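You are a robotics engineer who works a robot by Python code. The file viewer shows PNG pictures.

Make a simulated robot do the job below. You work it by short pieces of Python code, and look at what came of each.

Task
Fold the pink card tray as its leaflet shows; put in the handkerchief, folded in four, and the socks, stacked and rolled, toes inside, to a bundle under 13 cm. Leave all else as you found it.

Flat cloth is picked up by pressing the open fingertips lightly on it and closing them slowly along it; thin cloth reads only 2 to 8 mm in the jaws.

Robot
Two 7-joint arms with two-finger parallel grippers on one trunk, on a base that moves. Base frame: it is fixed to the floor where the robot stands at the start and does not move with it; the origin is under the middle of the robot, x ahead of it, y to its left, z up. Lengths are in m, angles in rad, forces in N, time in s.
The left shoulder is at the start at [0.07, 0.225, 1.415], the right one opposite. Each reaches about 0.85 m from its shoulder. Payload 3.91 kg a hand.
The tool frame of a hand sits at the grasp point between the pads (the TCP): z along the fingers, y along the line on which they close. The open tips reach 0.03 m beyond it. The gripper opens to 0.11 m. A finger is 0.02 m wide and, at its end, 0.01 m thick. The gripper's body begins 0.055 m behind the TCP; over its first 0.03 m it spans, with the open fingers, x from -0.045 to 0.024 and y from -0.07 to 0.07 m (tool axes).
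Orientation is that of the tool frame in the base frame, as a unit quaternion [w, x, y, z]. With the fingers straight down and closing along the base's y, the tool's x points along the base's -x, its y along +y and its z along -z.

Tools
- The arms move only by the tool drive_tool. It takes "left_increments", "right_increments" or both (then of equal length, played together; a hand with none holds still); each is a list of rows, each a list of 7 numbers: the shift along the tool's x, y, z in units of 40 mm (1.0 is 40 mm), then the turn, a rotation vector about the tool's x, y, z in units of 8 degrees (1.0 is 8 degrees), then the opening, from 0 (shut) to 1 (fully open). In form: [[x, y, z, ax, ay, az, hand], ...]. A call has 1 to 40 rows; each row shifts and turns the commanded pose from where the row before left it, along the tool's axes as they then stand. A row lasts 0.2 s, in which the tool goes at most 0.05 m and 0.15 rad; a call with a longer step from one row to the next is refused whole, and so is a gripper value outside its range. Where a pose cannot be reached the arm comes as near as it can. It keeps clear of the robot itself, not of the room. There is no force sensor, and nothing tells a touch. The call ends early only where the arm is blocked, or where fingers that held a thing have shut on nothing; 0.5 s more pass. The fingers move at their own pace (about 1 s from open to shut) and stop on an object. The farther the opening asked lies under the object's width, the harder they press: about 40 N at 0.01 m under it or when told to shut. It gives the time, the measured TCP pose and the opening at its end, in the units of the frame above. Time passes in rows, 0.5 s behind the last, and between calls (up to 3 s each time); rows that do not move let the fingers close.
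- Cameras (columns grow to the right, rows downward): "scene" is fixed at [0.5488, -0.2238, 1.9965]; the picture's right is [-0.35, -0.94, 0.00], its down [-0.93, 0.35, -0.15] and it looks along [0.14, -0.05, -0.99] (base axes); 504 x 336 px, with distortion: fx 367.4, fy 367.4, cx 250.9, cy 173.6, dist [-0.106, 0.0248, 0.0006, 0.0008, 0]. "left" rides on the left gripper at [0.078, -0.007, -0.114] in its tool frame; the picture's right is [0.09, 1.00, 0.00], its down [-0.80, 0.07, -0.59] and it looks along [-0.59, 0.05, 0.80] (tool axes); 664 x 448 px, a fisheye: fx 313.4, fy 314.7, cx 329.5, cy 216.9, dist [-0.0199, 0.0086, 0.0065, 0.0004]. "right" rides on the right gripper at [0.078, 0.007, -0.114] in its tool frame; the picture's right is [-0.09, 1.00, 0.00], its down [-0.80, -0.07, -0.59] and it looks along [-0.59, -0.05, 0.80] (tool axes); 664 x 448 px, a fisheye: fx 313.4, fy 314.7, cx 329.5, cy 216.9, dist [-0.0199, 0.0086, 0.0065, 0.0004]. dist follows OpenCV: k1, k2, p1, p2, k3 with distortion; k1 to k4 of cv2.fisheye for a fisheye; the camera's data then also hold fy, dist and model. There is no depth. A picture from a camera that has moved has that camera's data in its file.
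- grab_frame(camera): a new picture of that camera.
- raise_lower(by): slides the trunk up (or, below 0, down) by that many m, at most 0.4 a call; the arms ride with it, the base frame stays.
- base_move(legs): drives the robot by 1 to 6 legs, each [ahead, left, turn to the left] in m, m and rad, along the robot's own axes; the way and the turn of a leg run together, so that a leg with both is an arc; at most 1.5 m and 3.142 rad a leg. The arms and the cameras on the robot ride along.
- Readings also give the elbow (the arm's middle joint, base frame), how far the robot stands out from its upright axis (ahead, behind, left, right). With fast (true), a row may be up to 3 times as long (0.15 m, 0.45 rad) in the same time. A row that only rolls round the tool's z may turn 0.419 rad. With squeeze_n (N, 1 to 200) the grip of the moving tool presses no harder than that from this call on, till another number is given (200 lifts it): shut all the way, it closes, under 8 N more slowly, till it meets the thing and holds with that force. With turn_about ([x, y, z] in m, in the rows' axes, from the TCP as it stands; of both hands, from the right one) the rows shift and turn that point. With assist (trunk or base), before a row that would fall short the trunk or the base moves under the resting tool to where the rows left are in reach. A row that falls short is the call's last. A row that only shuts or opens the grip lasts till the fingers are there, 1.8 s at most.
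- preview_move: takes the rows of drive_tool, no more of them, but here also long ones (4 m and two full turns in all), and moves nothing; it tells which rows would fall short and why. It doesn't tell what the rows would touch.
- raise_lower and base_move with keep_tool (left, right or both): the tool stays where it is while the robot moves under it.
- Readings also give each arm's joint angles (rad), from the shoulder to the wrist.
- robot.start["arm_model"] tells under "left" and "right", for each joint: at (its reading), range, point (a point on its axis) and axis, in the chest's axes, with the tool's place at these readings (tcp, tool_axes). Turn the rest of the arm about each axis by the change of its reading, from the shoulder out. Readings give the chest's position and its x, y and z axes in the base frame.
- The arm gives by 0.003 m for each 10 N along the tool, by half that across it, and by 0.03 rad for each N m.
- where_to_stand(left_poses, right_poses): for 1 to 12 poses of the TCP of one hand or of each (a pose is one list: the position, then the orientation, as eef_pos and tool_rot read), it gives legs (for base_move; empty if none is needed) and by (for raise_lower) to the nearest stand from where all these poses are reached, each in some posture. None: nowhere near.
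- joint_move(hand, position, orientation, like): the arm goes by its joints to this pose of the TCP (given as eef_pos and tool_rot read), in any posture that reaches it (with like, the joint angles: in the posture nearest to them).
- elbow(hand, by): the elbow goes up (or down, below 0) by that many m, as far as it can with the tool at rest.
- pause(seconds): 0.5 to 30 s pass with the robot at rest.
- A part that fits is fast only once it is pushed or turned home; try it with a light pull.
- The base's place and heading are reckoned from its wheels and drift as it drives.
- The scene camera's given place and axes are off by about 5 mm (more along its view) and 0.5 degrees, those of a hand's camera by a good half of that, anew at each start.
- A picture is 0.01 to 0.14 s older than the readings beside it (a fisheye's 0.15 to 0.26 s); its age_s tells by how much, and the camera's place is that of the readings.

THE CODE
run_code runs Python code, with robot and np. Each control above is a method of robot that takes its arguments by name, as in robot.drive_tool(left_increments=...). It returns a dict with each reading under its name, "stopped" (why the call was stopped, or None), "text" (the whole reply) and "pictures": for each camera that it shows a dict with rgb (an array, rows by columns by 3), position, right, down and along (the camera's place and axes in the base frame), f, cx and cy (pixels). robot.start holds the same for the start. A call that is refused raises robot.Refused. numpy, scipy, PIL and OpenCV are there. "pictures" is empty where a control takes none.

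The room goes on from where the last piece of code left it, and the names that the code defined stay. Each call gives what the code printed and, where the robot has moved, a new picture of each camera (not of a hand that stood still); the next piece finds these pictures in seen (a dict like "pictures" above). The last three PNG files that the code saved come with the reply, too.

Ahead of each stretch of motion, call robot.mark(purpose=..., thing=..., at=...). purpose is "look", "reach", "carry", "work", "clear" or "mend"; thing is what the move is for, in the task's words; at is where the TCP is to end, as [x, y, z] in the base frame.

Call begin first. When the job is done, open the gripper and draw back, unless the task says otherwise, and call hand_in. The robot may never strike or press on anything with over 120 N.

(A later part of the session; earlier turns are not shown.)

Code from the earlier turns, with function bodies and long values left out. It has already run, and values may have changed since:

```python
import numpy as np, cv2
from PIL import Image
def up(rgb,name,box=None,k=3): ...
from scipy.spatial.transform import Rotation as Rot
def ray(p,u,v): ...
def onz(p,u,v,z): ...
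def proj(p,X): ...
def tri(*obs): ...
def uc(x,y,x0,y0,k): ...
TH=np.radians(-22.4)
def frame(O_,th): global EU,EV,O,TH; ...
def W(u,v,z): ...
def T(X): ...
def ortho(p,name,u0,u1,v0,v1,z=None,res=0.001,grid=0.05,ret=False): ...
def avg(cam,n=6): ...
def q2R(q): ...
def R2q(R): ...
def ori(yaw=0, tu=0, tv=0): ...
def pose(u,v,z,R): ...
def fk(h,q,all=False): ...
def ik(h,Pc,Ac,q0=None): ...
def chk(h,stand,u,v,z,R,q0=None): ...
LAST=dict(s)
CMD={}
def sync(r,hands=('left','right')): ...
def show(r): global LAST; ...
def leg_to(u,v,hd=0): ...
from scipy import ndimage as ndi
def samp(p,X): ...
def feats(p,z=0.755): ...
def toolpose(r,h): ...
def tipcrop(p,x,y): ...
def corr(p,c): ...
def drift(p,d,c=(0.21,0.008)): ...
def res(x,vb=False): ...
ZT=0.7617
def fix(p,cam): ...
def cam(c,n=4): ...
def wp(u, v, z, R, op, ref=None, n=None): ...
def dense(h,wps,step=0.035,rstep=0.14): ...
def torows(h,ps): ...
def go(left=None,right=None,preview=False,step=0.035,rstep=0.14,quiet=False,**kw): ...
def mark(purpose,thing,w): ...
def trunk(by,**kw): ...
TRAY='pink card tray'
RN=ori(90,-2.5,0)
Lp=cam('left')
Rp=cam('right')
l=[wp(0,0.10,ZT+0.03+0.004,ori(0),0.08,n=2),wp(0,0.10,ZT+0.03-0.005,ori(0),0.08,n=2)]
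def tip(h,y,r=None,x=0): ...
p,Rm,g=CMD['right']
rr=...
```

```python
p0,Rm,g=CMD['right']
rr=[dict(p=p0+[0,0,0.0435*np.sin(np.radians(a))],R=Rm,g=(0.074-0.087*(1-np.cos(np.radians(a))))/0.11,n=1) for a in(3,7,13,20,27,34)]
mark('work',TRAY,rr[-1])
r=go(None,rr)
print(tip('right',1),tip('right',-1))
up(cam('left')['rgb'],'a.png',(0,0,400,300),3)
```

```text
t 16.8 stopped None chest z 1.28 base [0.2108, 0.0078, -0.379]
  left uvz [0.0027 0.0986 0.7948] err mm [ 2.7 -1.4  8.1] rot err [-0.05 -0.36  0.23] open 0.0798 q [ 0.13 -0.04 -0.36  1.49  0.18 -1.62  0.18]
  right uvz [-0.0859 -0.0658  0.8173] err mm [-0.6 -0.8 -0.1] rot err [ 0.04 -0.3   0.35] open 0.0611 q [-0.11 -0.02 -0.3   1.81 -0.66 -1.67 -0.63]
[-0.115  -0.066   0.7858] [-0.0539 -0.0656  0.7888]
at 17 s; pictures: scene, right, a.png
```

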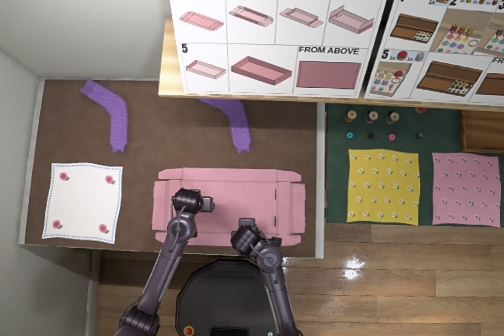

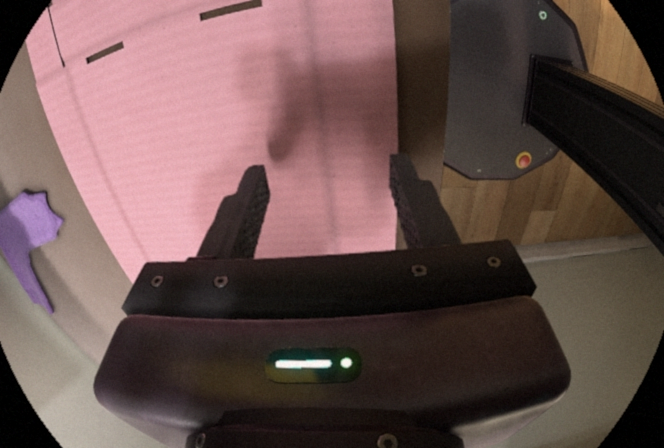

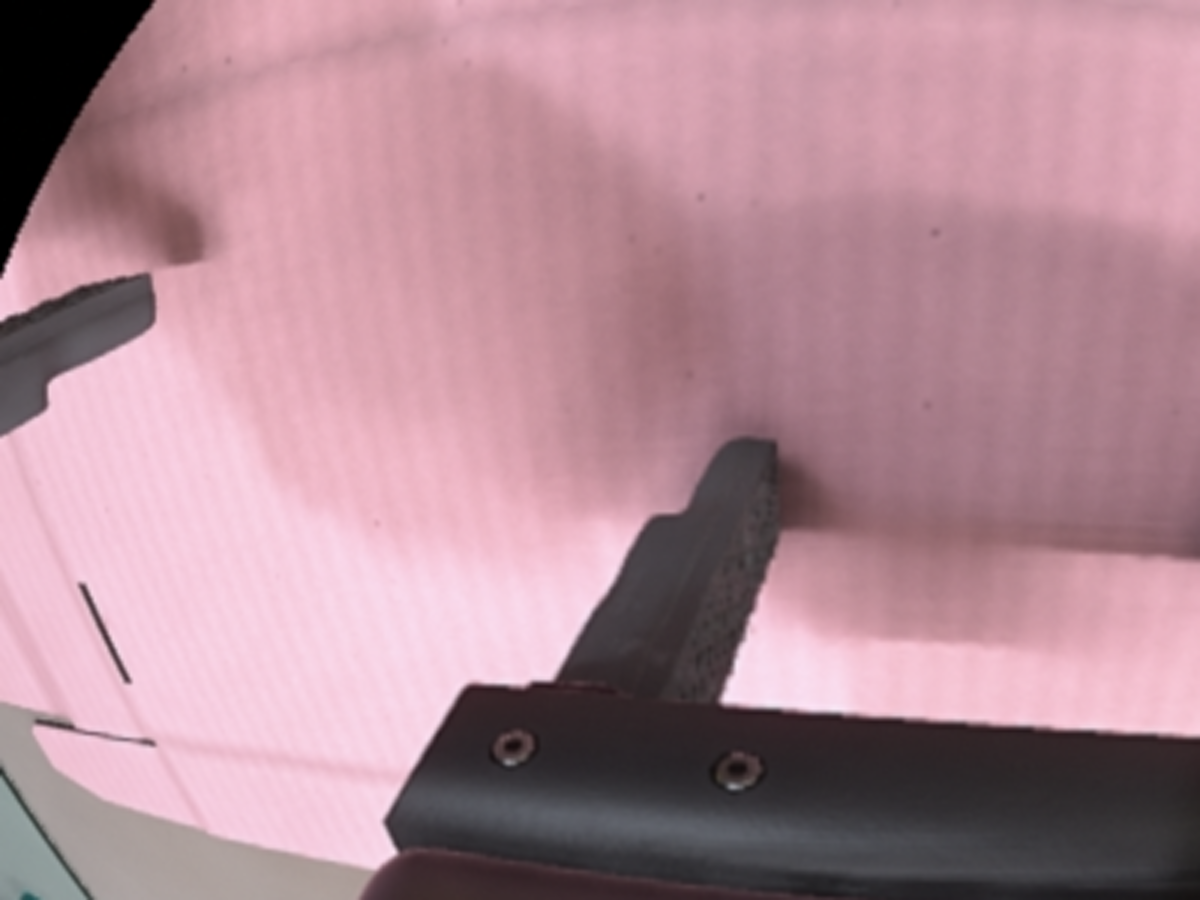

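```python
ZT=0.7640
Rp=cam('right');Lp=cam('left');Sp=cam('scene')
ortho(Rp,'a.png',-0.17,0.15,-0.22,0.03,res=0.0003,grid=0.02)
ortho(Sp,'b.png',-0.2,0.2,-0.35,0.35,res=0.0005)
ortho(Lp,'c.png',-0.14,0.14,-0.26,0.28,res=0.0004,grid=0.02)
```

```text
at 17 s; pictures: a.png, b.png, c.png
```

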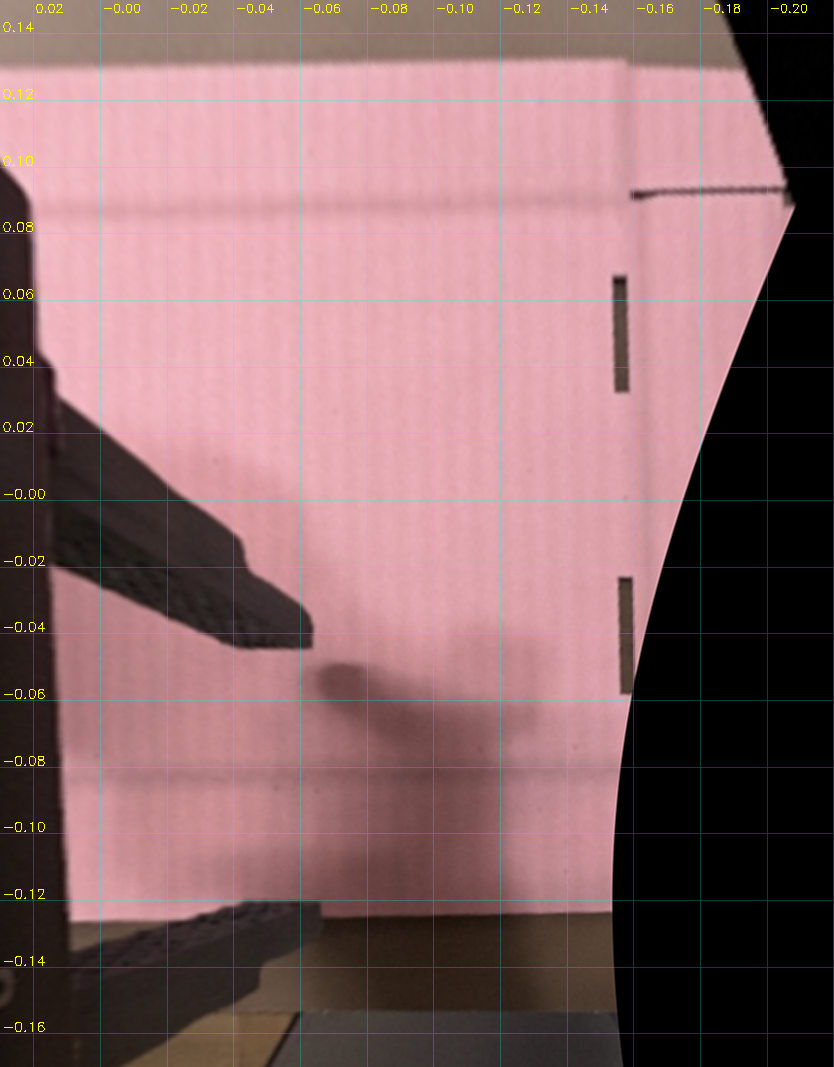

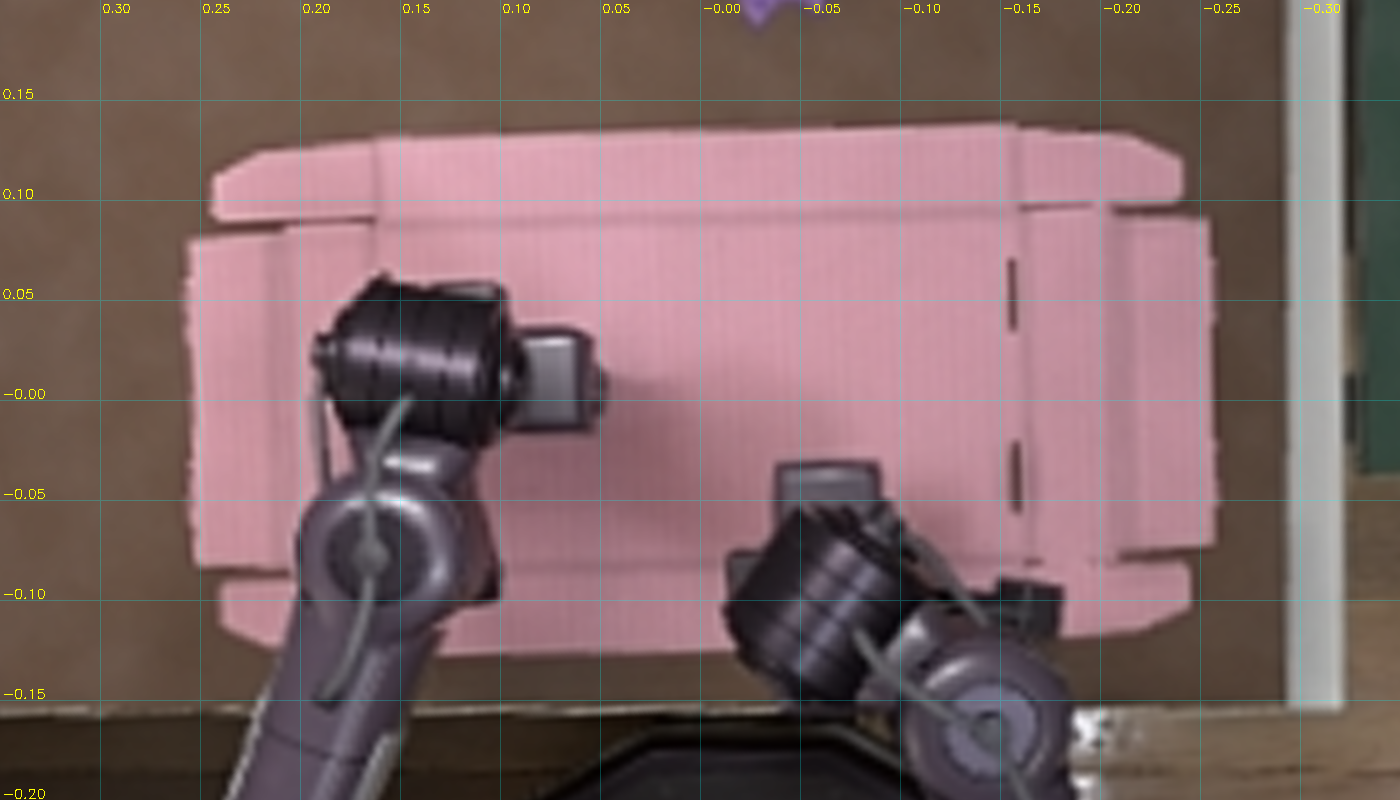

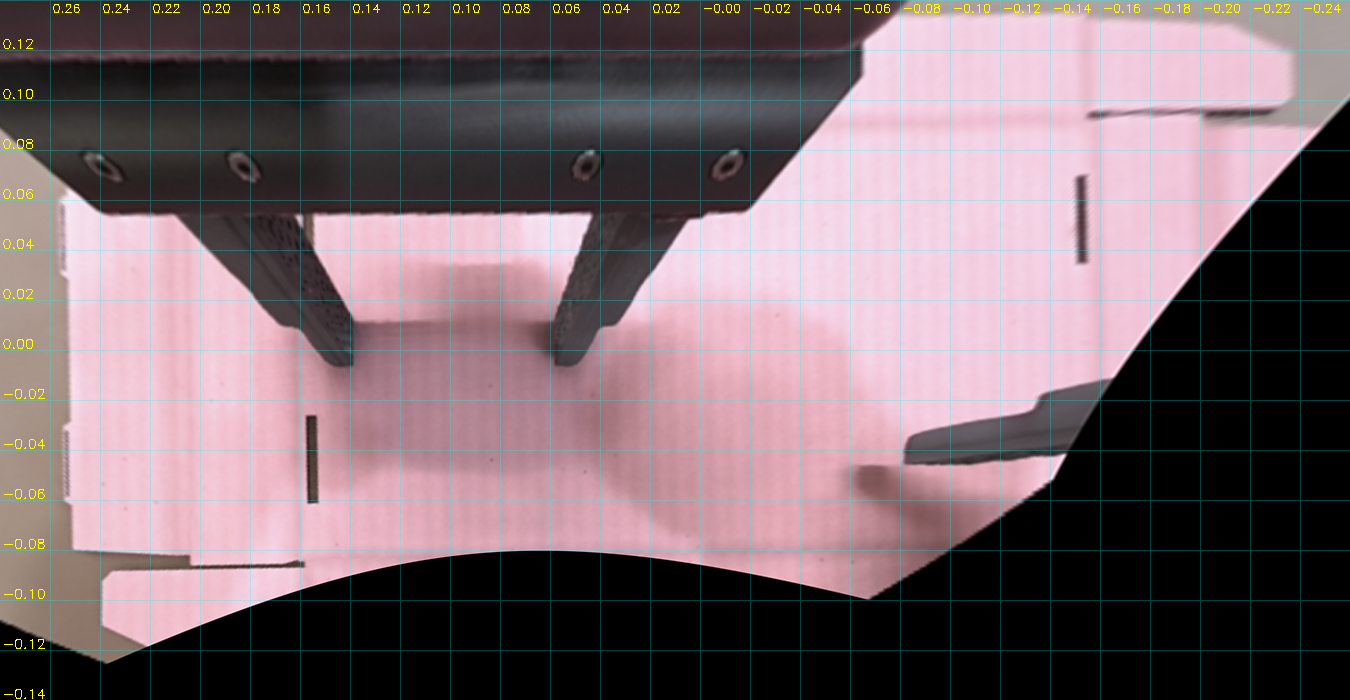

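```python
ZT=0.7615
Lr=avg('left');Rr=avg('right')
def tipcrop(p,x,y): return cv2.resize(p['rgb'][y:y+50,x:x+50],None,fx=12,fy=12,interpolation=cv2.INTER_CUBIC)
Image.fromarray(np.vstack([np.hstack([tipcrop(Lr,228,135),tipcrop(Lr,392,150)]),np.hstack([tipcrop(Rr,238,155),tipcrop(Rr,375,143)])])).save('b.png')
for h,p in(('left',Lr),('right',Rr)):
    P,A=toolpose(LAST,h);o=LAST[h+'_opening']/2
    print(h,o,proj(fix(p,h),[P+A@np.array([x,y,0.03]) for y in(-o,o) for x in(0.0092,-0.0092)]))
P,A=toolpose(LAST,'right');o=LAST['right_opening']/2
print(proj(fix(Lr,'left'),[P+A@np.array([x,-o,0.03]) for x in(0.0092,-0.0092)]))
up(Lr['rgb'],'a.png',(0,50,100,150),10)
```

```text
left 0.0399 [[258.7332 146.8478]
 [259.7717 177.782 ]
 [411.5077 158.8109]
 [404.5643 188.4069]]
right 0.03055 [[265.7199 165.7253]
 [272.1311 195.4606]
 [384.0431 156.1648]
 [384.026  187.0477]]
[[24.3109 89.4162]
 [43.4633 84.921 ]]
at 17 s; pictures: b.png, a.png
```

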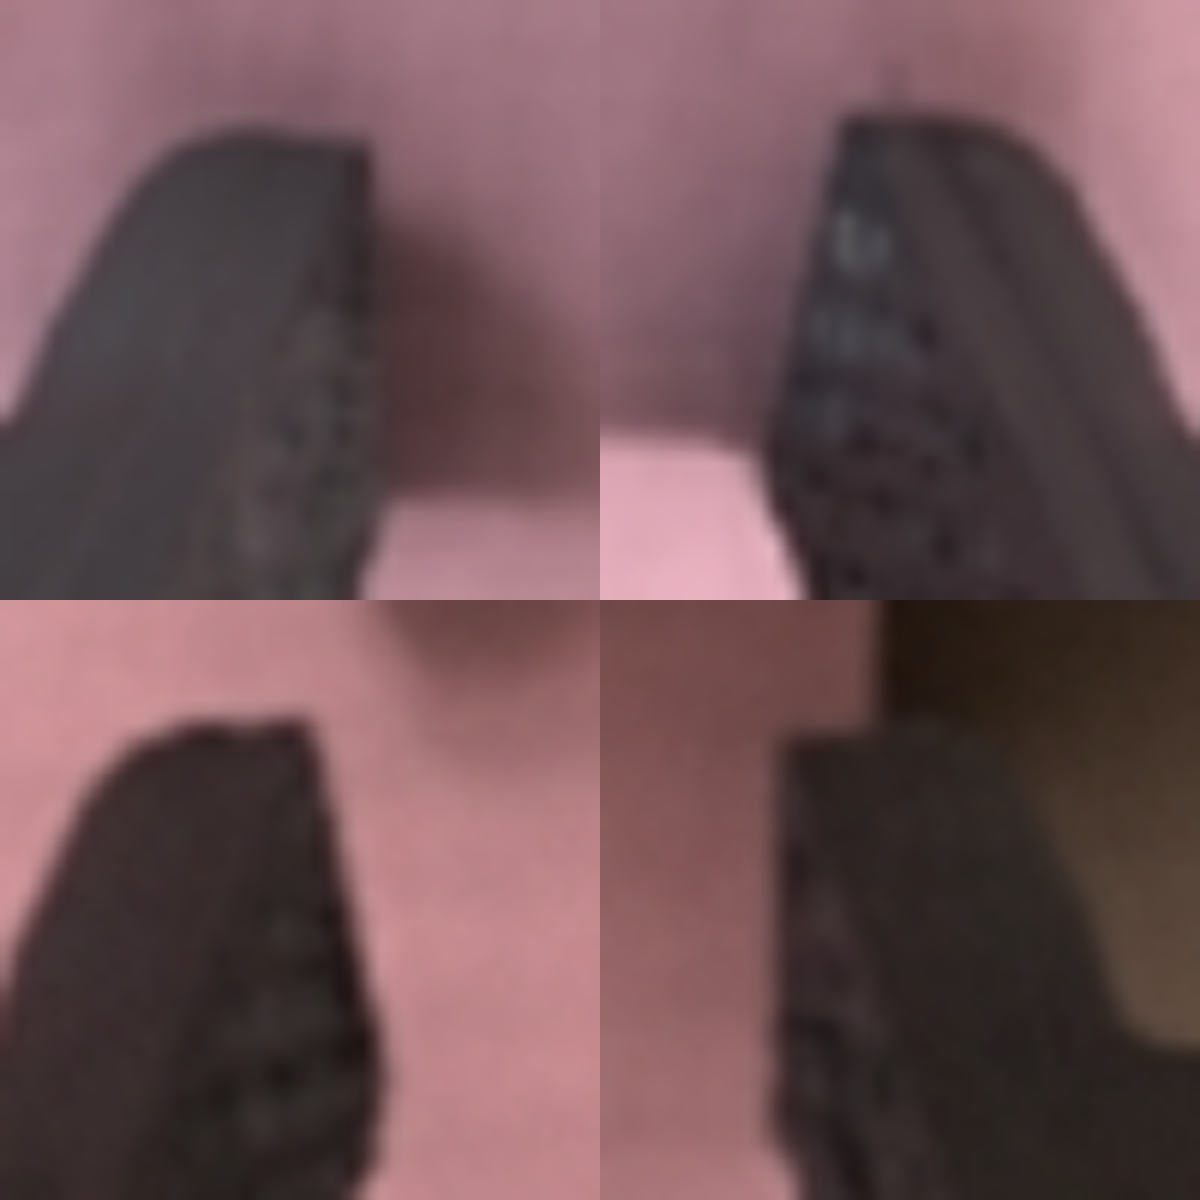

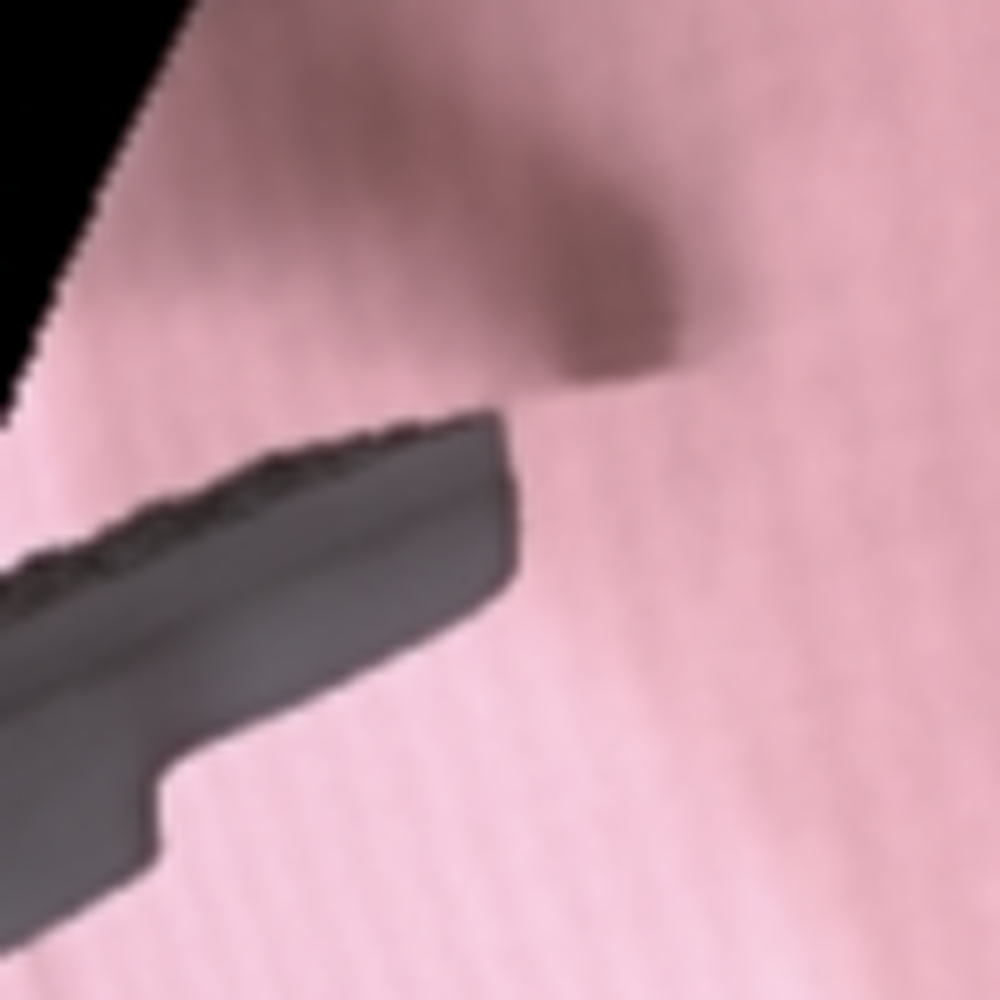

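```python
g=robot.grab_frame(camera='right');print(g['text'])
print({k:v for k,v in g['pictures']['right'].items() if k!='rgb'})
print({k:v for k,v in r['pictures']['right'].items() if k!='rgb'})
print(r['text'])
up(Rr['rgb'],'a.png',(200,0,520,260),4)
```

```text
taken
{'position': array([ 0.4951, -0.2712,  0.9309]), 'right': array([-0.8932,  0.447 , -0.0491]), 'down': array([0.3323, 0.7297, 0.5976]), 'along': array([ 0.303 ,  0.5175, -0.8003]), 'f': 313.4, 'cx': 329.5, 'cy': 216.9, 'fy': 314.7, 'dist': array([-0.0199,  0.0086,  0.0065,  0.0004]), 'model': 'fisheye', 'age_s': 0.207}
Traceback (most recent call last):
  File "code19", line 4, in <module>
    print({k:v for k,v in r['pictures']['right'].items() if k!='rgb'})
                          ~~~~~~~~~~~~~^^^^^^^^^
KeyError: 'right'
at 17 s; pictures: none, as the robot has not moved
```

```python
print(r['text'])
up(Rr['rgb'],'a.png',(200,0,520,260),4)
print({k:v for k,v in seen['right'].items() if k!='rgb'})
```

```text
t: 16.8
left_eef_pos: [0.6791, -0.0826, 0.7948]
left_tool_rot: [0.003, 0.187, 0.982, -0.001]
left_opening: 0.0798
left_joint angles: [0.127, -0.035, -0.358, 1.494, 0.185, -1.62, 0.178]
left_elbow: [0.402, 0.151, 0.985]
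right_eef_pos: [0.5358, -0.2024, 0.8173]
right_tool_rot: [0.014, -0.563, 0.826, -0.02]
right_opening: 0.0611
right_joint angles: [-0.113, -0.017, -0.298, 1.806, -0.656, -1.674, -0.63]
right_elbow: [0.179, -0.214, 0.98]
right joints allow a turn about the tool's z of: [0.349, -1.396]
trunk travel left (down, up): [-0.775, 0.165]
robot x, y, heading: [0.2108, 0.0078, -0.379]
stands out: [0.52, 0.26, 0.28, 0.28]
chest position: [0.2089, 0.0043, 1.28]
chest axes: [[0.9286, -0.3711, -0.0011], [0.3711, 0.9286, 0.0002], [0.001, -0.0007, 1.0]]
{'position': array([ 0.4951, -0.2712,  0.9309]), 'right': array([-0.8932,  0.447 , -0.0491]), 'down': array([0.3323, 0.7297, 0.5976]), 'along': array([ 0.303 ,  0.5175, -0.8003]), 'f': 313.4, 'cx': 329.5, 'cy': 216.9, 'fy': 314.7, 'dist': array([-0.0199,  0.0086,  0.0065,  0.0004]), 'model': 'fisheye', 'age_s': 0.207}
at 17 s; pictures: a.png
```

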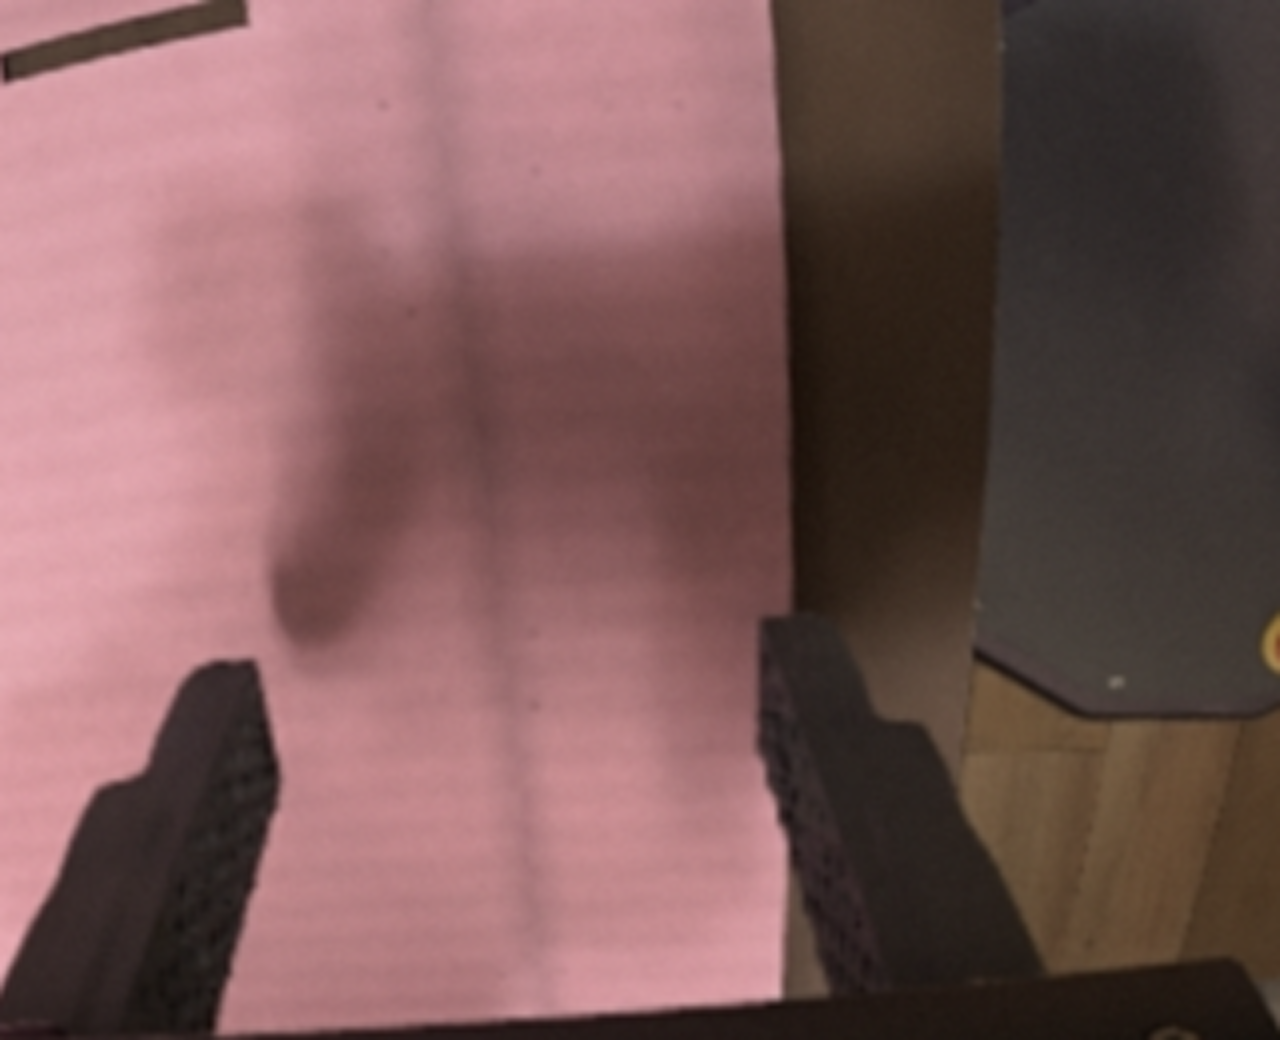

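```python
def slots(p,z=None):
    z=ZT if z is None else z;out=[]
    for su in(-1,1):
      for sv in(-1,1):
        im,us,vs=ortho(p,None,su*0.046-0.032,su*0.046+0.032,sv*0.157-0.014,sv*0.157+0.014,z=z,res=0.00025,ret=True)
        g=im[...,0].astype(float);bg=np.percentile(g,65)
        if bg<110: continue
        m=g<bg*0.72;lab,n=ndi.label(m)
        for k in range(1,n+1):
            ys,xs=np.nonzero(lab==k)
            if 0.031<(ys.max()-ys.min())*0.00025<0.040 and (xs.max()-xs.min())*0.00025<0.008 and ys.min()>0 and ys.max()<len(us)-1:
                out.append((su*0.0461,sv*0.1572,(us[ys.min()]+us[ys.max()])/2,vs[xs].mean()))
    return out
def fitpose(obs):
    o=np.array(obs);a=o[:,:2];b=o[:,2:];am,bm=a.mean(0),b.mean(0);A=a-am;B=b-bm
    t=np.arctan2((A[:,0]*B[:,1]-A[:,1]*B[:,0]).sum(),(A*B).sum());Rm=np.array([[np.cos(t),-np.sin(t)],[np.sin(t),np.cos(t)]])
    d=bm-Rm@am;print('pose',d,np.degrees(t),'res',np.round((a@Rm.T+d-b).ravel()*1000,1));return d,t
Rp=cam('right');Lp=cam('left');Sp=cam('scene')
for p in(Rp,Lp,Sp): print(np.array(slots(p)))
d,t=fitpose(slots(Rp)+slots(Lp))
```

```text
[[ 0.0461 -0.1572  0.0521 -0.1563]]
[[-0.0461  0.1572 -0.043   0.1565]
 [ 0.0461 -0.1572  0.0546 -0.1566]]
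[[-0.0461 -0.1572 -0.0384 -0.1581]
 [ 0.0461 -0.1572  0.0531 -0.1563]]
pose [0.0052 0.    ] 0.7738275999467923 res [ 1.3 -0.2 -0.   0.1 -1.2  0.1]
at 17 s; pictures: none, as the robot has not moved
```

```python
def reframe(du,dv,deg): frame(W(du,dv,0),TH+np.radians(deg))
reframe(0.004,0,1.0)
ZTAB=0.7623;ZC=0.7648
OP=0.059
def Bn(u,z,n=1,v=-0.04,tilt=-3.5): return wp(u,v,z,ori(90,tilt,0),OP,ref=[0,OP/2,0.03],n=n)
def arcpt(a,r): a=np.radians(a);return (-0.0865-r*np.cos(a),ZTAB+r*np.sin(a))
rr=[Bn(-0.135,0.774,2),Bn(-0.135,0.7645,1),Bn(-0.134,0.7612,1),Bn(-0.130,0.7612,1),Bn(-0.1275,0.7615,1),Bn(-0.1275,0.7618,1)]
rr+=[Bn(*arcpt(a,0.041)) for a in(3,7,12,18,25)]
mark('mend',TRAY,rr[-1])
r=go(None,rr,squeeze_n=200)
print(tip('right',1),tip('right',-1))
Lp=cam('left');ortho(Lp,'a.png',-0.14,0.0,0.12,0.28,res=0.0002,grid=0.01)
```

```text
t 19.9 stopped None chest z 1.28 base [0.2108, 0.0078, -0.379]
  left uvz [0.0004 0.0986 0.7948] err mm [ 2.6 -1.4  8.1] rot err [-0.05 -0.36  0.12] open 0.0798 q [ 0.13 -0.04 -0.36  1.49  0.18 -1.62  0.18]
  right uvz [-0.0964 -0.0407  0.8108] err mm [-0.4 -0.7 -0.6] rot err [ 0.   -0.13  0.09] open 0.0582 q [-0.09  0.02 -0.4   1.78 -0.64 -1.64 -0.56]
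[-0.1236 -0.0408  0.779 ] [-0.0655 -0.0407  0.7827]
at 20 s; pictures: scene, right, a.png
```

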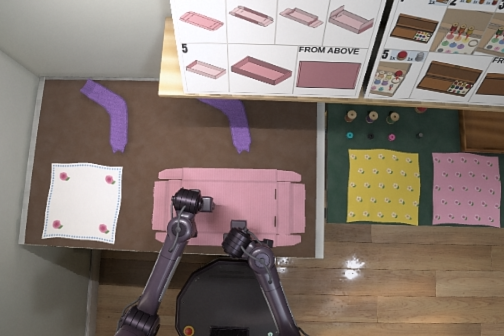

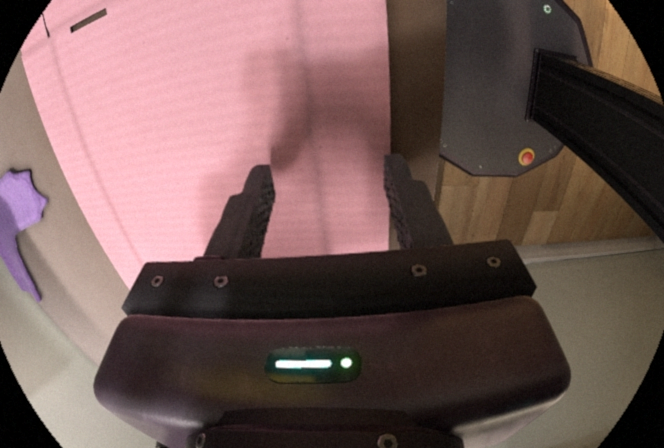

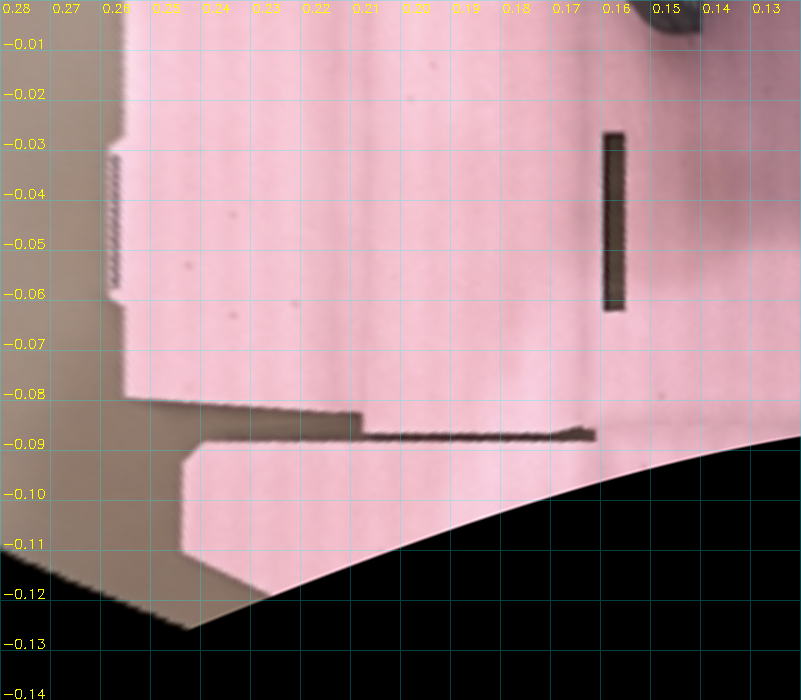

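```python
def near_edge(p,vs=(-0.02,-0.06,-0.08,-0.1,-0.12),u0=-0.13,sg=-1,z=None):
    z=ZT if z is None else z;out=[]
    d=np.arange(-0.012,0.012,0.0001)
    for v in vs:
        val,_=samp(p,[W(u0+sg*t,v,z) for t in d]);g=-ndi.gaussian_filter1d(np.nan_to_num(val[:,0]),4,order=1);out.append(u0+sg*d[np.argmax(g)])
    return np.array(out)
Rp=cam('right');print(near_edge(Rp));print(slots(Rp),slots(Lp))
ortho(Rp,'a.png',-0.17,0.0,-0.16,0.03,res=0.0002,grid=0.01)
```

```text
[-0.1264 -0.1299 -0.1298 -0.1298 -0.1299]
[(0.0461, -0.1572, np.float64(0.04587499999999997), np.float64(-0.15635415050426688))] [(-0.0461, 0.1572, np.float64(-0.044250000000000025), np.float64(0.15726671565025716)), (0.0461, -0.1572, np.float64(0.04799999999999997), np.float64(-0.15753883785942494))]
at 20 s; pictures: a.png
```

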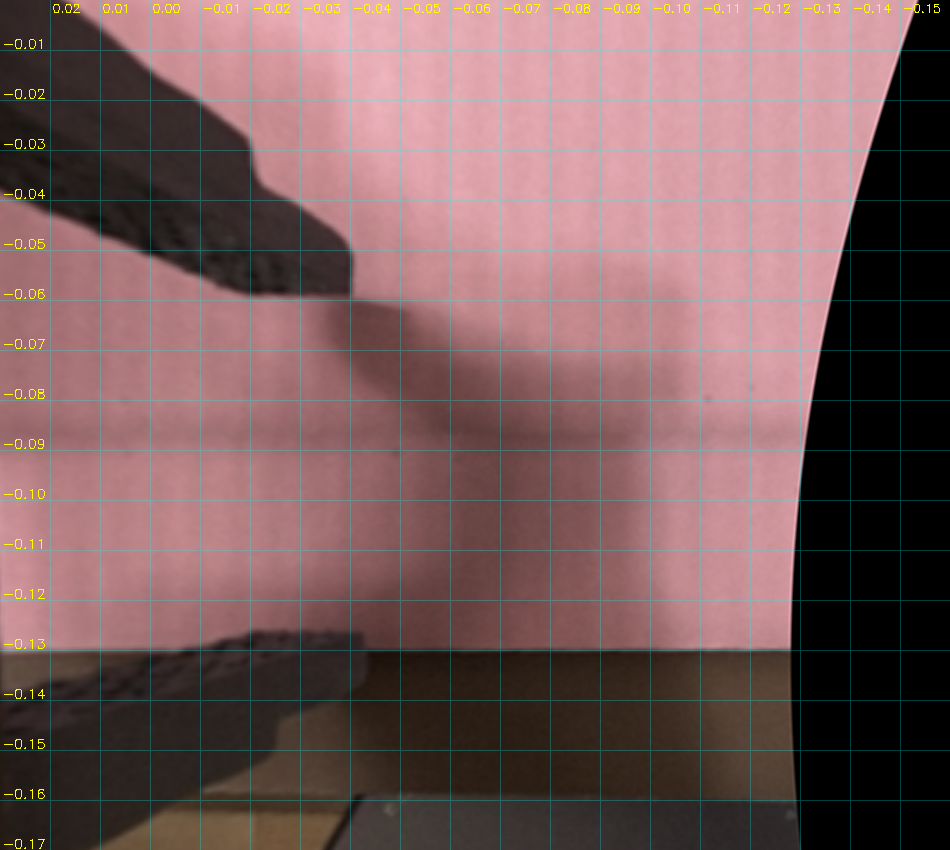

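```python
def earpic(name):
    Lp=cam('left');im,us,vs=ortho(Lp,None,-0.125,-0.07,0.2,0.27,res=0.0001,ret=True)
    g=im[...,0].astype(float)-im[...,1]*0.0
    row=g[int((-0.07+0.104)/0.0001)-20:int((-0.07+0.104)/0.0001)+20].mean(0);i=np.argmax(ndi.gaussian_filter1d(row,4,order=1));print('ear tip v',vs[i]);return im
earpic(0)
rr=[Bn(-0.134,0.774,1),Bn(-0.135,0.7645,1),Bn(-0.134,0.7612,1),Bn(-0.130,0.7612,1),Bn(-0.1255,0.7612,1)]
mark('mend',TRAY,rr[-1])
r=go(None,rr);print(tip('right',1),tip('right',-1));earpic(0);Ra1=cam('right');print(near_edge(Ra1))
r=go(None,[Bn(-0.1255,0.764,1),Bn(-0.1253,0.7665,1)]);print(tip('right',1),tip('right',-1));earpic(0);Ra2=cam('right');print(near_edge(Ra2))
Image.fromarray(np.hstack([cv2.resize(p['rgb'][120:220,350:430],None,fx=8,fy=8,interpolation=cv2.INTER_CUBIC) for p in(Ra1,Ra2)])).point(lambda a:min(255,a*2)).save('a.png')
```

```text
ear tip v 0.24370000000000291
t 21.3 stopped None chest z 1.2801 base [0.2106, 0.0078, -0.379]
  left uvz [0.0003 0.0986 0.7948] err mm [ 2.5 -1.5  8.1] rot err [-0.01 -0.58  0.12] open 0.0798 q [ 0.13 -0.04 -0.36  1.49  0.18 -1.61  0.18]
  right uvz [-0.1016 -0.0406  0.7937] err mm [-3.8 -0.6  0.8] rot err [-0.11  0.93  0.34] open 0.0593 q [-0.08  0.03 -0.41  1.73 -0.63 -1.61 -0.55]
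[-0.1299 -0.0408  0.7624] [-0.0707 -0.0405  0.7651]
ear tip v 0.2438000000000029
[-0.1284 -0.1285 -0.1284 -0.1285 -0.1284]
t 21.9 stopped None chest z 1.2799 base [0.2107, 0.0078, -0.379]
  left uvz [0.0005 0.0985 0.7948] err mm [ 2.8 -1.6  8.1] rot err [-0.05 -0.36  0.12] open 0.0798 q [ 0.13 -0.04 -0.36  1.49  0.18 -1.62  0.18]
  right uvz [-0.1    -0.0411  0.7945] err mm [-2.4 -1.1 -3.7] rot err [-0.12  0.51  0.18] open 0.059 q [-0.08  0.04 -0.42  1.74 -0.63 -1.6  -0.54]
[-0.1279 -0.0413  0.763 ] [-0.069  -0.0411  0.7661]
ear tip v 0.24350000000000294
[-0.1294 -0.1293 -0.1292 -0.1291 -0.1291]
at 22 s; pictures: scene, right, a.png
```

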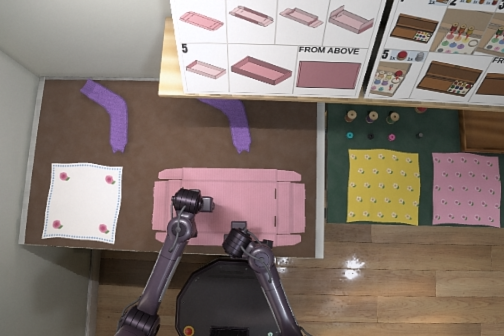

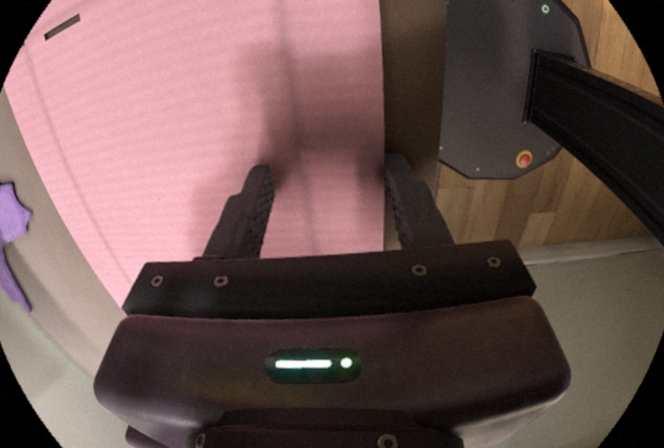

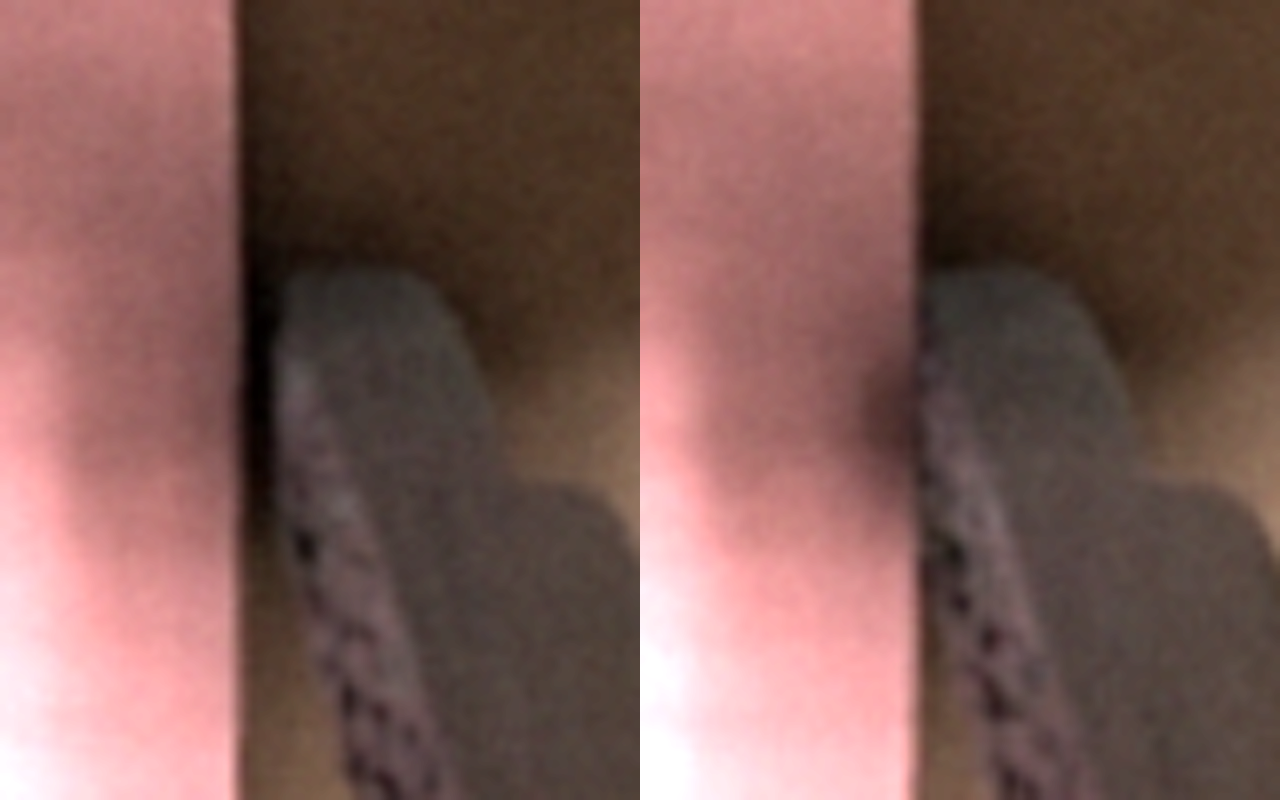

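```python
r=robot.pause(seconds=0.5);show(r);print(tip('right',1),tip('right',-1));earpic(0);Ra3=cam('right');print(near_edge(Ra3))
Image.fromarray(np.hstack([cv2.resize(p['rgb'][120:220,350:430],None,fx=8,fy=8,interpolation=cv2.INTER_CUBIC) for p in(Ra2,Ra3)])).point(lambda a:min(255,a*2)).save('a.png')
```

```text
t 22.4 stopped None chest z 1.28 base [0.2107, 0.0078, -0.379]
  left uvz [0.0006 0.0985 0.7948] err mm [ 2.9 -1.6  8.1] rot err [-0.03 -0.47  0.12] open 0.0798 q [ 0.13 -0.04 -0.36  1.49  0.18 -1.62  0.18]
  right uvz [-0.1001 -0.0411  0.7953] err mm [-2.4 -1.1 -2.9] rot err [-0.09  0.35  0.18] open 0.059 q [-0.08  0.04 -0.42  1.74 -0.63 -1.6  -0.54]
[-0.1279 -0.0412  0.7637] [-0.069 -0.041  0.767]
ear tip v 0.24370000000000291
[-0.1293 -0.1289 -0.1289 -0.1287 -0.1286]
at 22 s; pictures: scene, a.png
```

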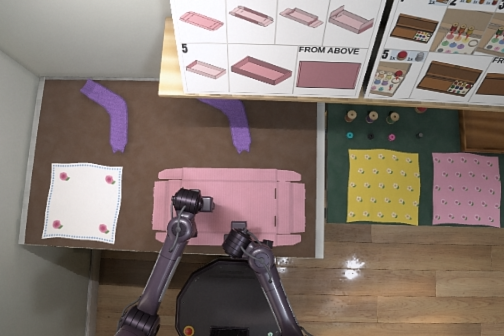

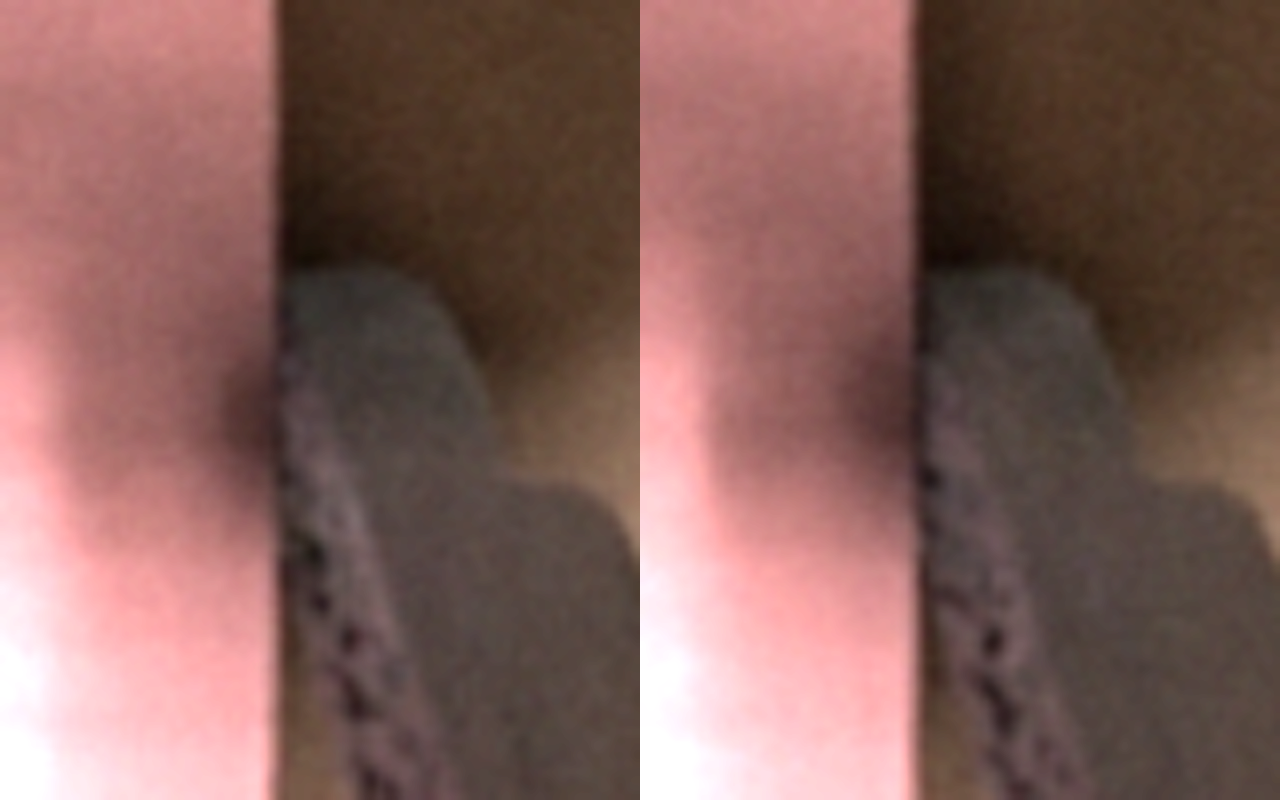

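```python
La1=cam('left',8)
r=go(None,[Bn(-0.1252,0.7685,1),Bn(-0.125,0.7705,1),Bn(-0.125,0.7705,2)]);print(tip('right',1),tip('right',-1));earpic(0);Ra4=cam('right');print(near_edge(Ra4))
La2=cam('left',8)
Image.fromarray(np.hstack([cv2.resize(p['rgb'][120:220,350:430],None,fx=8,fy=8,interpolation=cv2.INTER_CUBIC) for p in(Ra3,Ra4)])).point(lambda a:min(255,a*2)).save('a.png')
df=np.clip(128+2*(La2['rgb'].astype(int)-La1['rgb']),0,255).astype(np.uint8);up(df,'b.png',k=2)
```

```text
t 23.2 stopped None chest z 1.2801 base [0.2108, 0.0078, -0.379]
  left uvz [0.0008 0.0984 0.7948] err mm [ 3.  -1.6  8.1] rot err [-0.03 -0.47  0.23] open 0.0798 q [ 0.13 -0.04 -0.36  1.49  0.18 -1.62  0.18]
  right uvz [-0.0973 -0.0404  0.8012] err mm [ 0.1 -0.4 -1. ] rot err [ 0.   -0.13  0.09] open 0.0582 q [-0.08  0.04 -0.42  1.75 -0.63 -1.61 -0.55]
[-0.1245 -0.0405  0.7694] [-0.0664 -0.0404  0.7731]
ear tip v 0.242800000000003
[-0.1269 -0.1264 -0.1265 -0.1263 -0.1262]
at 23 s; pictures: scene, right, a.png, b.png
```

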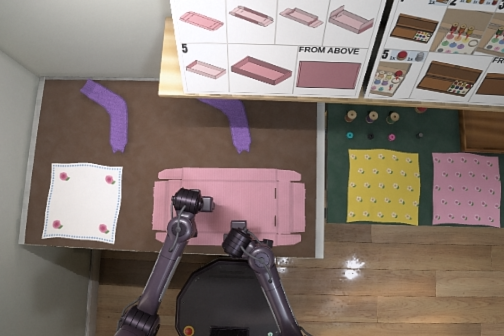

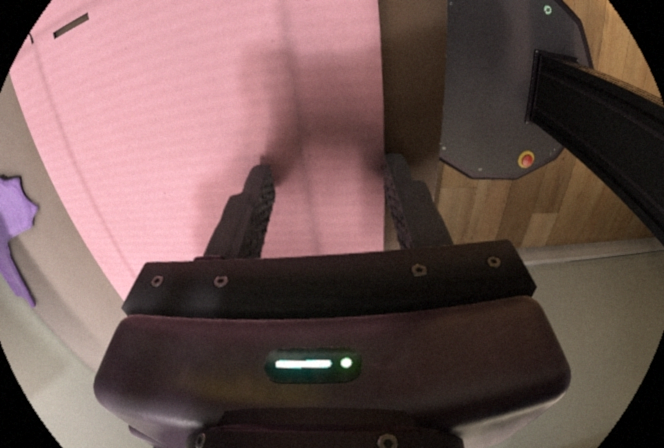

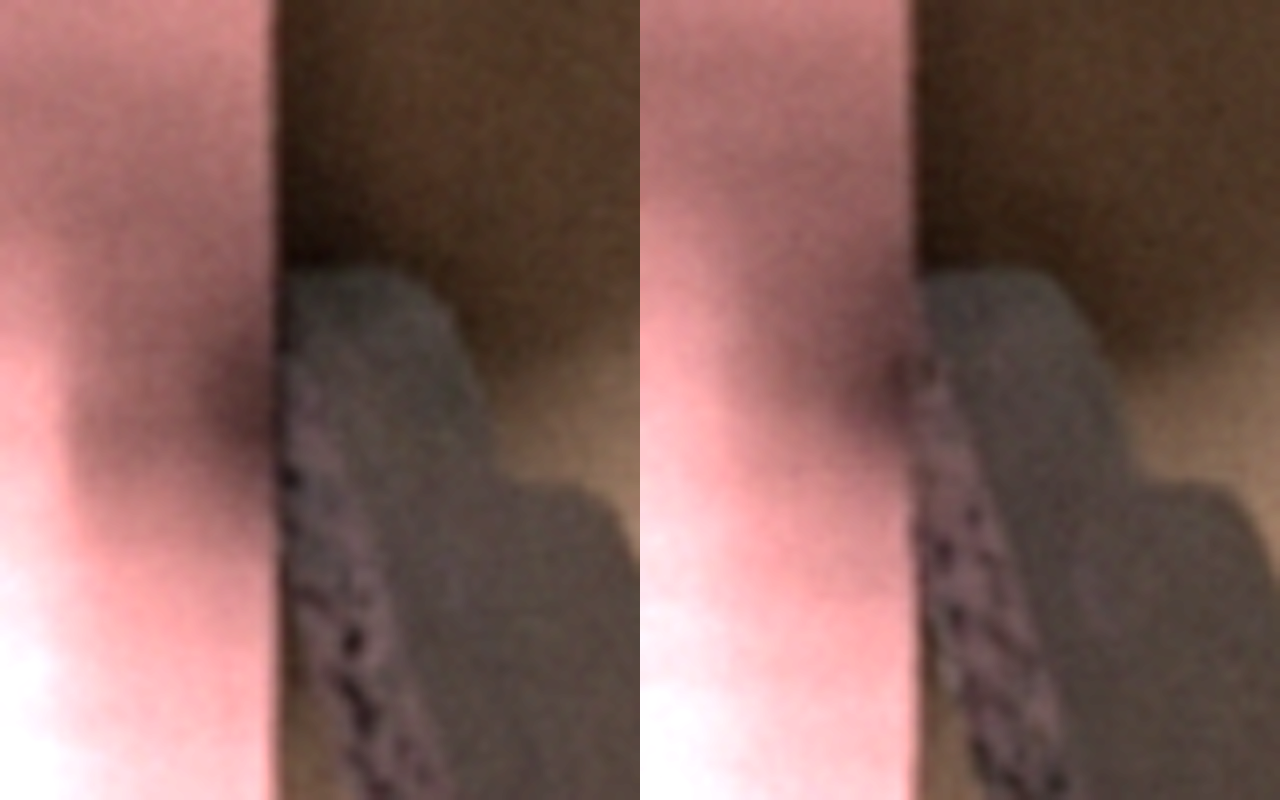

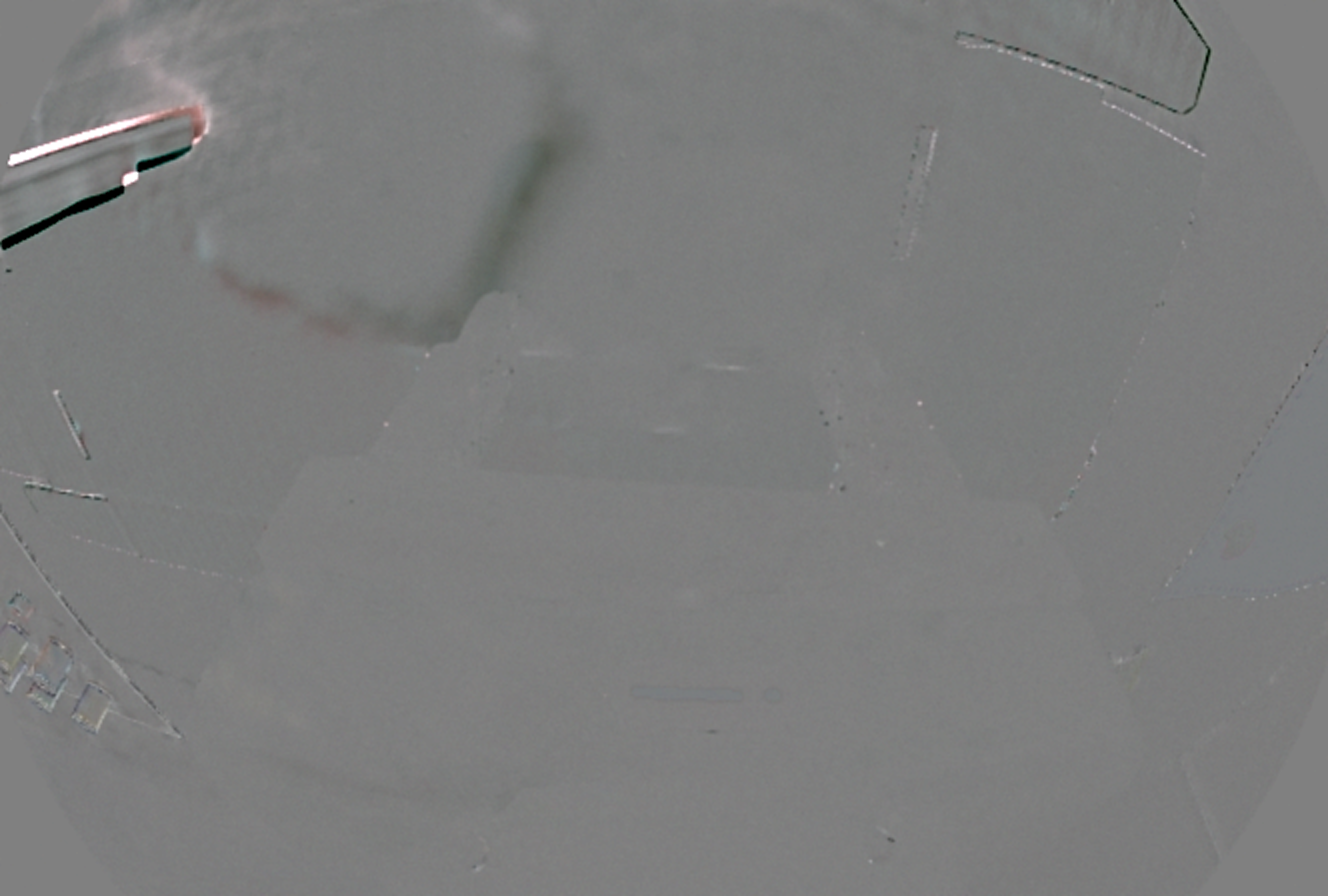

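```python
r=robot.pause(seconds=0.5);show(r);print(tip('right',1),tip('right',-1));earpic(0);Ra5=cam('right');print(near_edge(Ra5),slots(Ra5))
La3=cam('left',8);print(slots(La3))
Image.fromarray(np.hstack([cv2.resize(p['rgb'][120:220,350:430],None,fx=8,fy=8,interpolation=cv2.INTER_CUBIC) for p in(Ra4,Ra5)])).point(lambda a:min(255,a*2)).save('a.png')
Image.fromarray(np.vstack([ortho(p,None,-0.125,-0.07,0.14,0.27,res=0.00012,ret=True)[0] for p in(La1,La2,La3)])).save('b.png')
```

```text
t 23.7 stopped None chest z 1.2801 base [0.2108, 0.0078, -0.379]
  left uvz [0.0008 0.0984 0.7948] err mm [ 3.  -1.6  8.1] rot err [-0.03 -0.47  0.23] open 0.0798 q [ 0.13 -0.04 -0.36  1.49  0.18 -1.62  0.18]
  right uvz [-0.0976 -0.0403  0.8014] err mm [-0.2 -0.3 -0.8] rot err [ 0.   -0.13  0.09] open 0.0582 q [-0.08  0.04 -0.42  1.75 -0.63 -1.61 -0.54]
[-0.1247 -0.0404  0.7696] [-0.0666 -0.0403  0.7733]
ear tip v 0.242800000000003
[-0.1283 -0.1286 -0.1284 -0.1281 -0.128 ] [(0.0461, -0.1572, np.float64(0.04787499999999997), np.float64(-0.15621246648793566))]
[(-0.0461, 0.1572, np.float64(-0.043875000000000025), np.float64(0.15683936246418337)), (0.0461, -0.1572, np.float64(0.050124999999999975), np.float64(-0.1570552053680358))]
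at 24 s; pictures: scene, a.png, b.png
```

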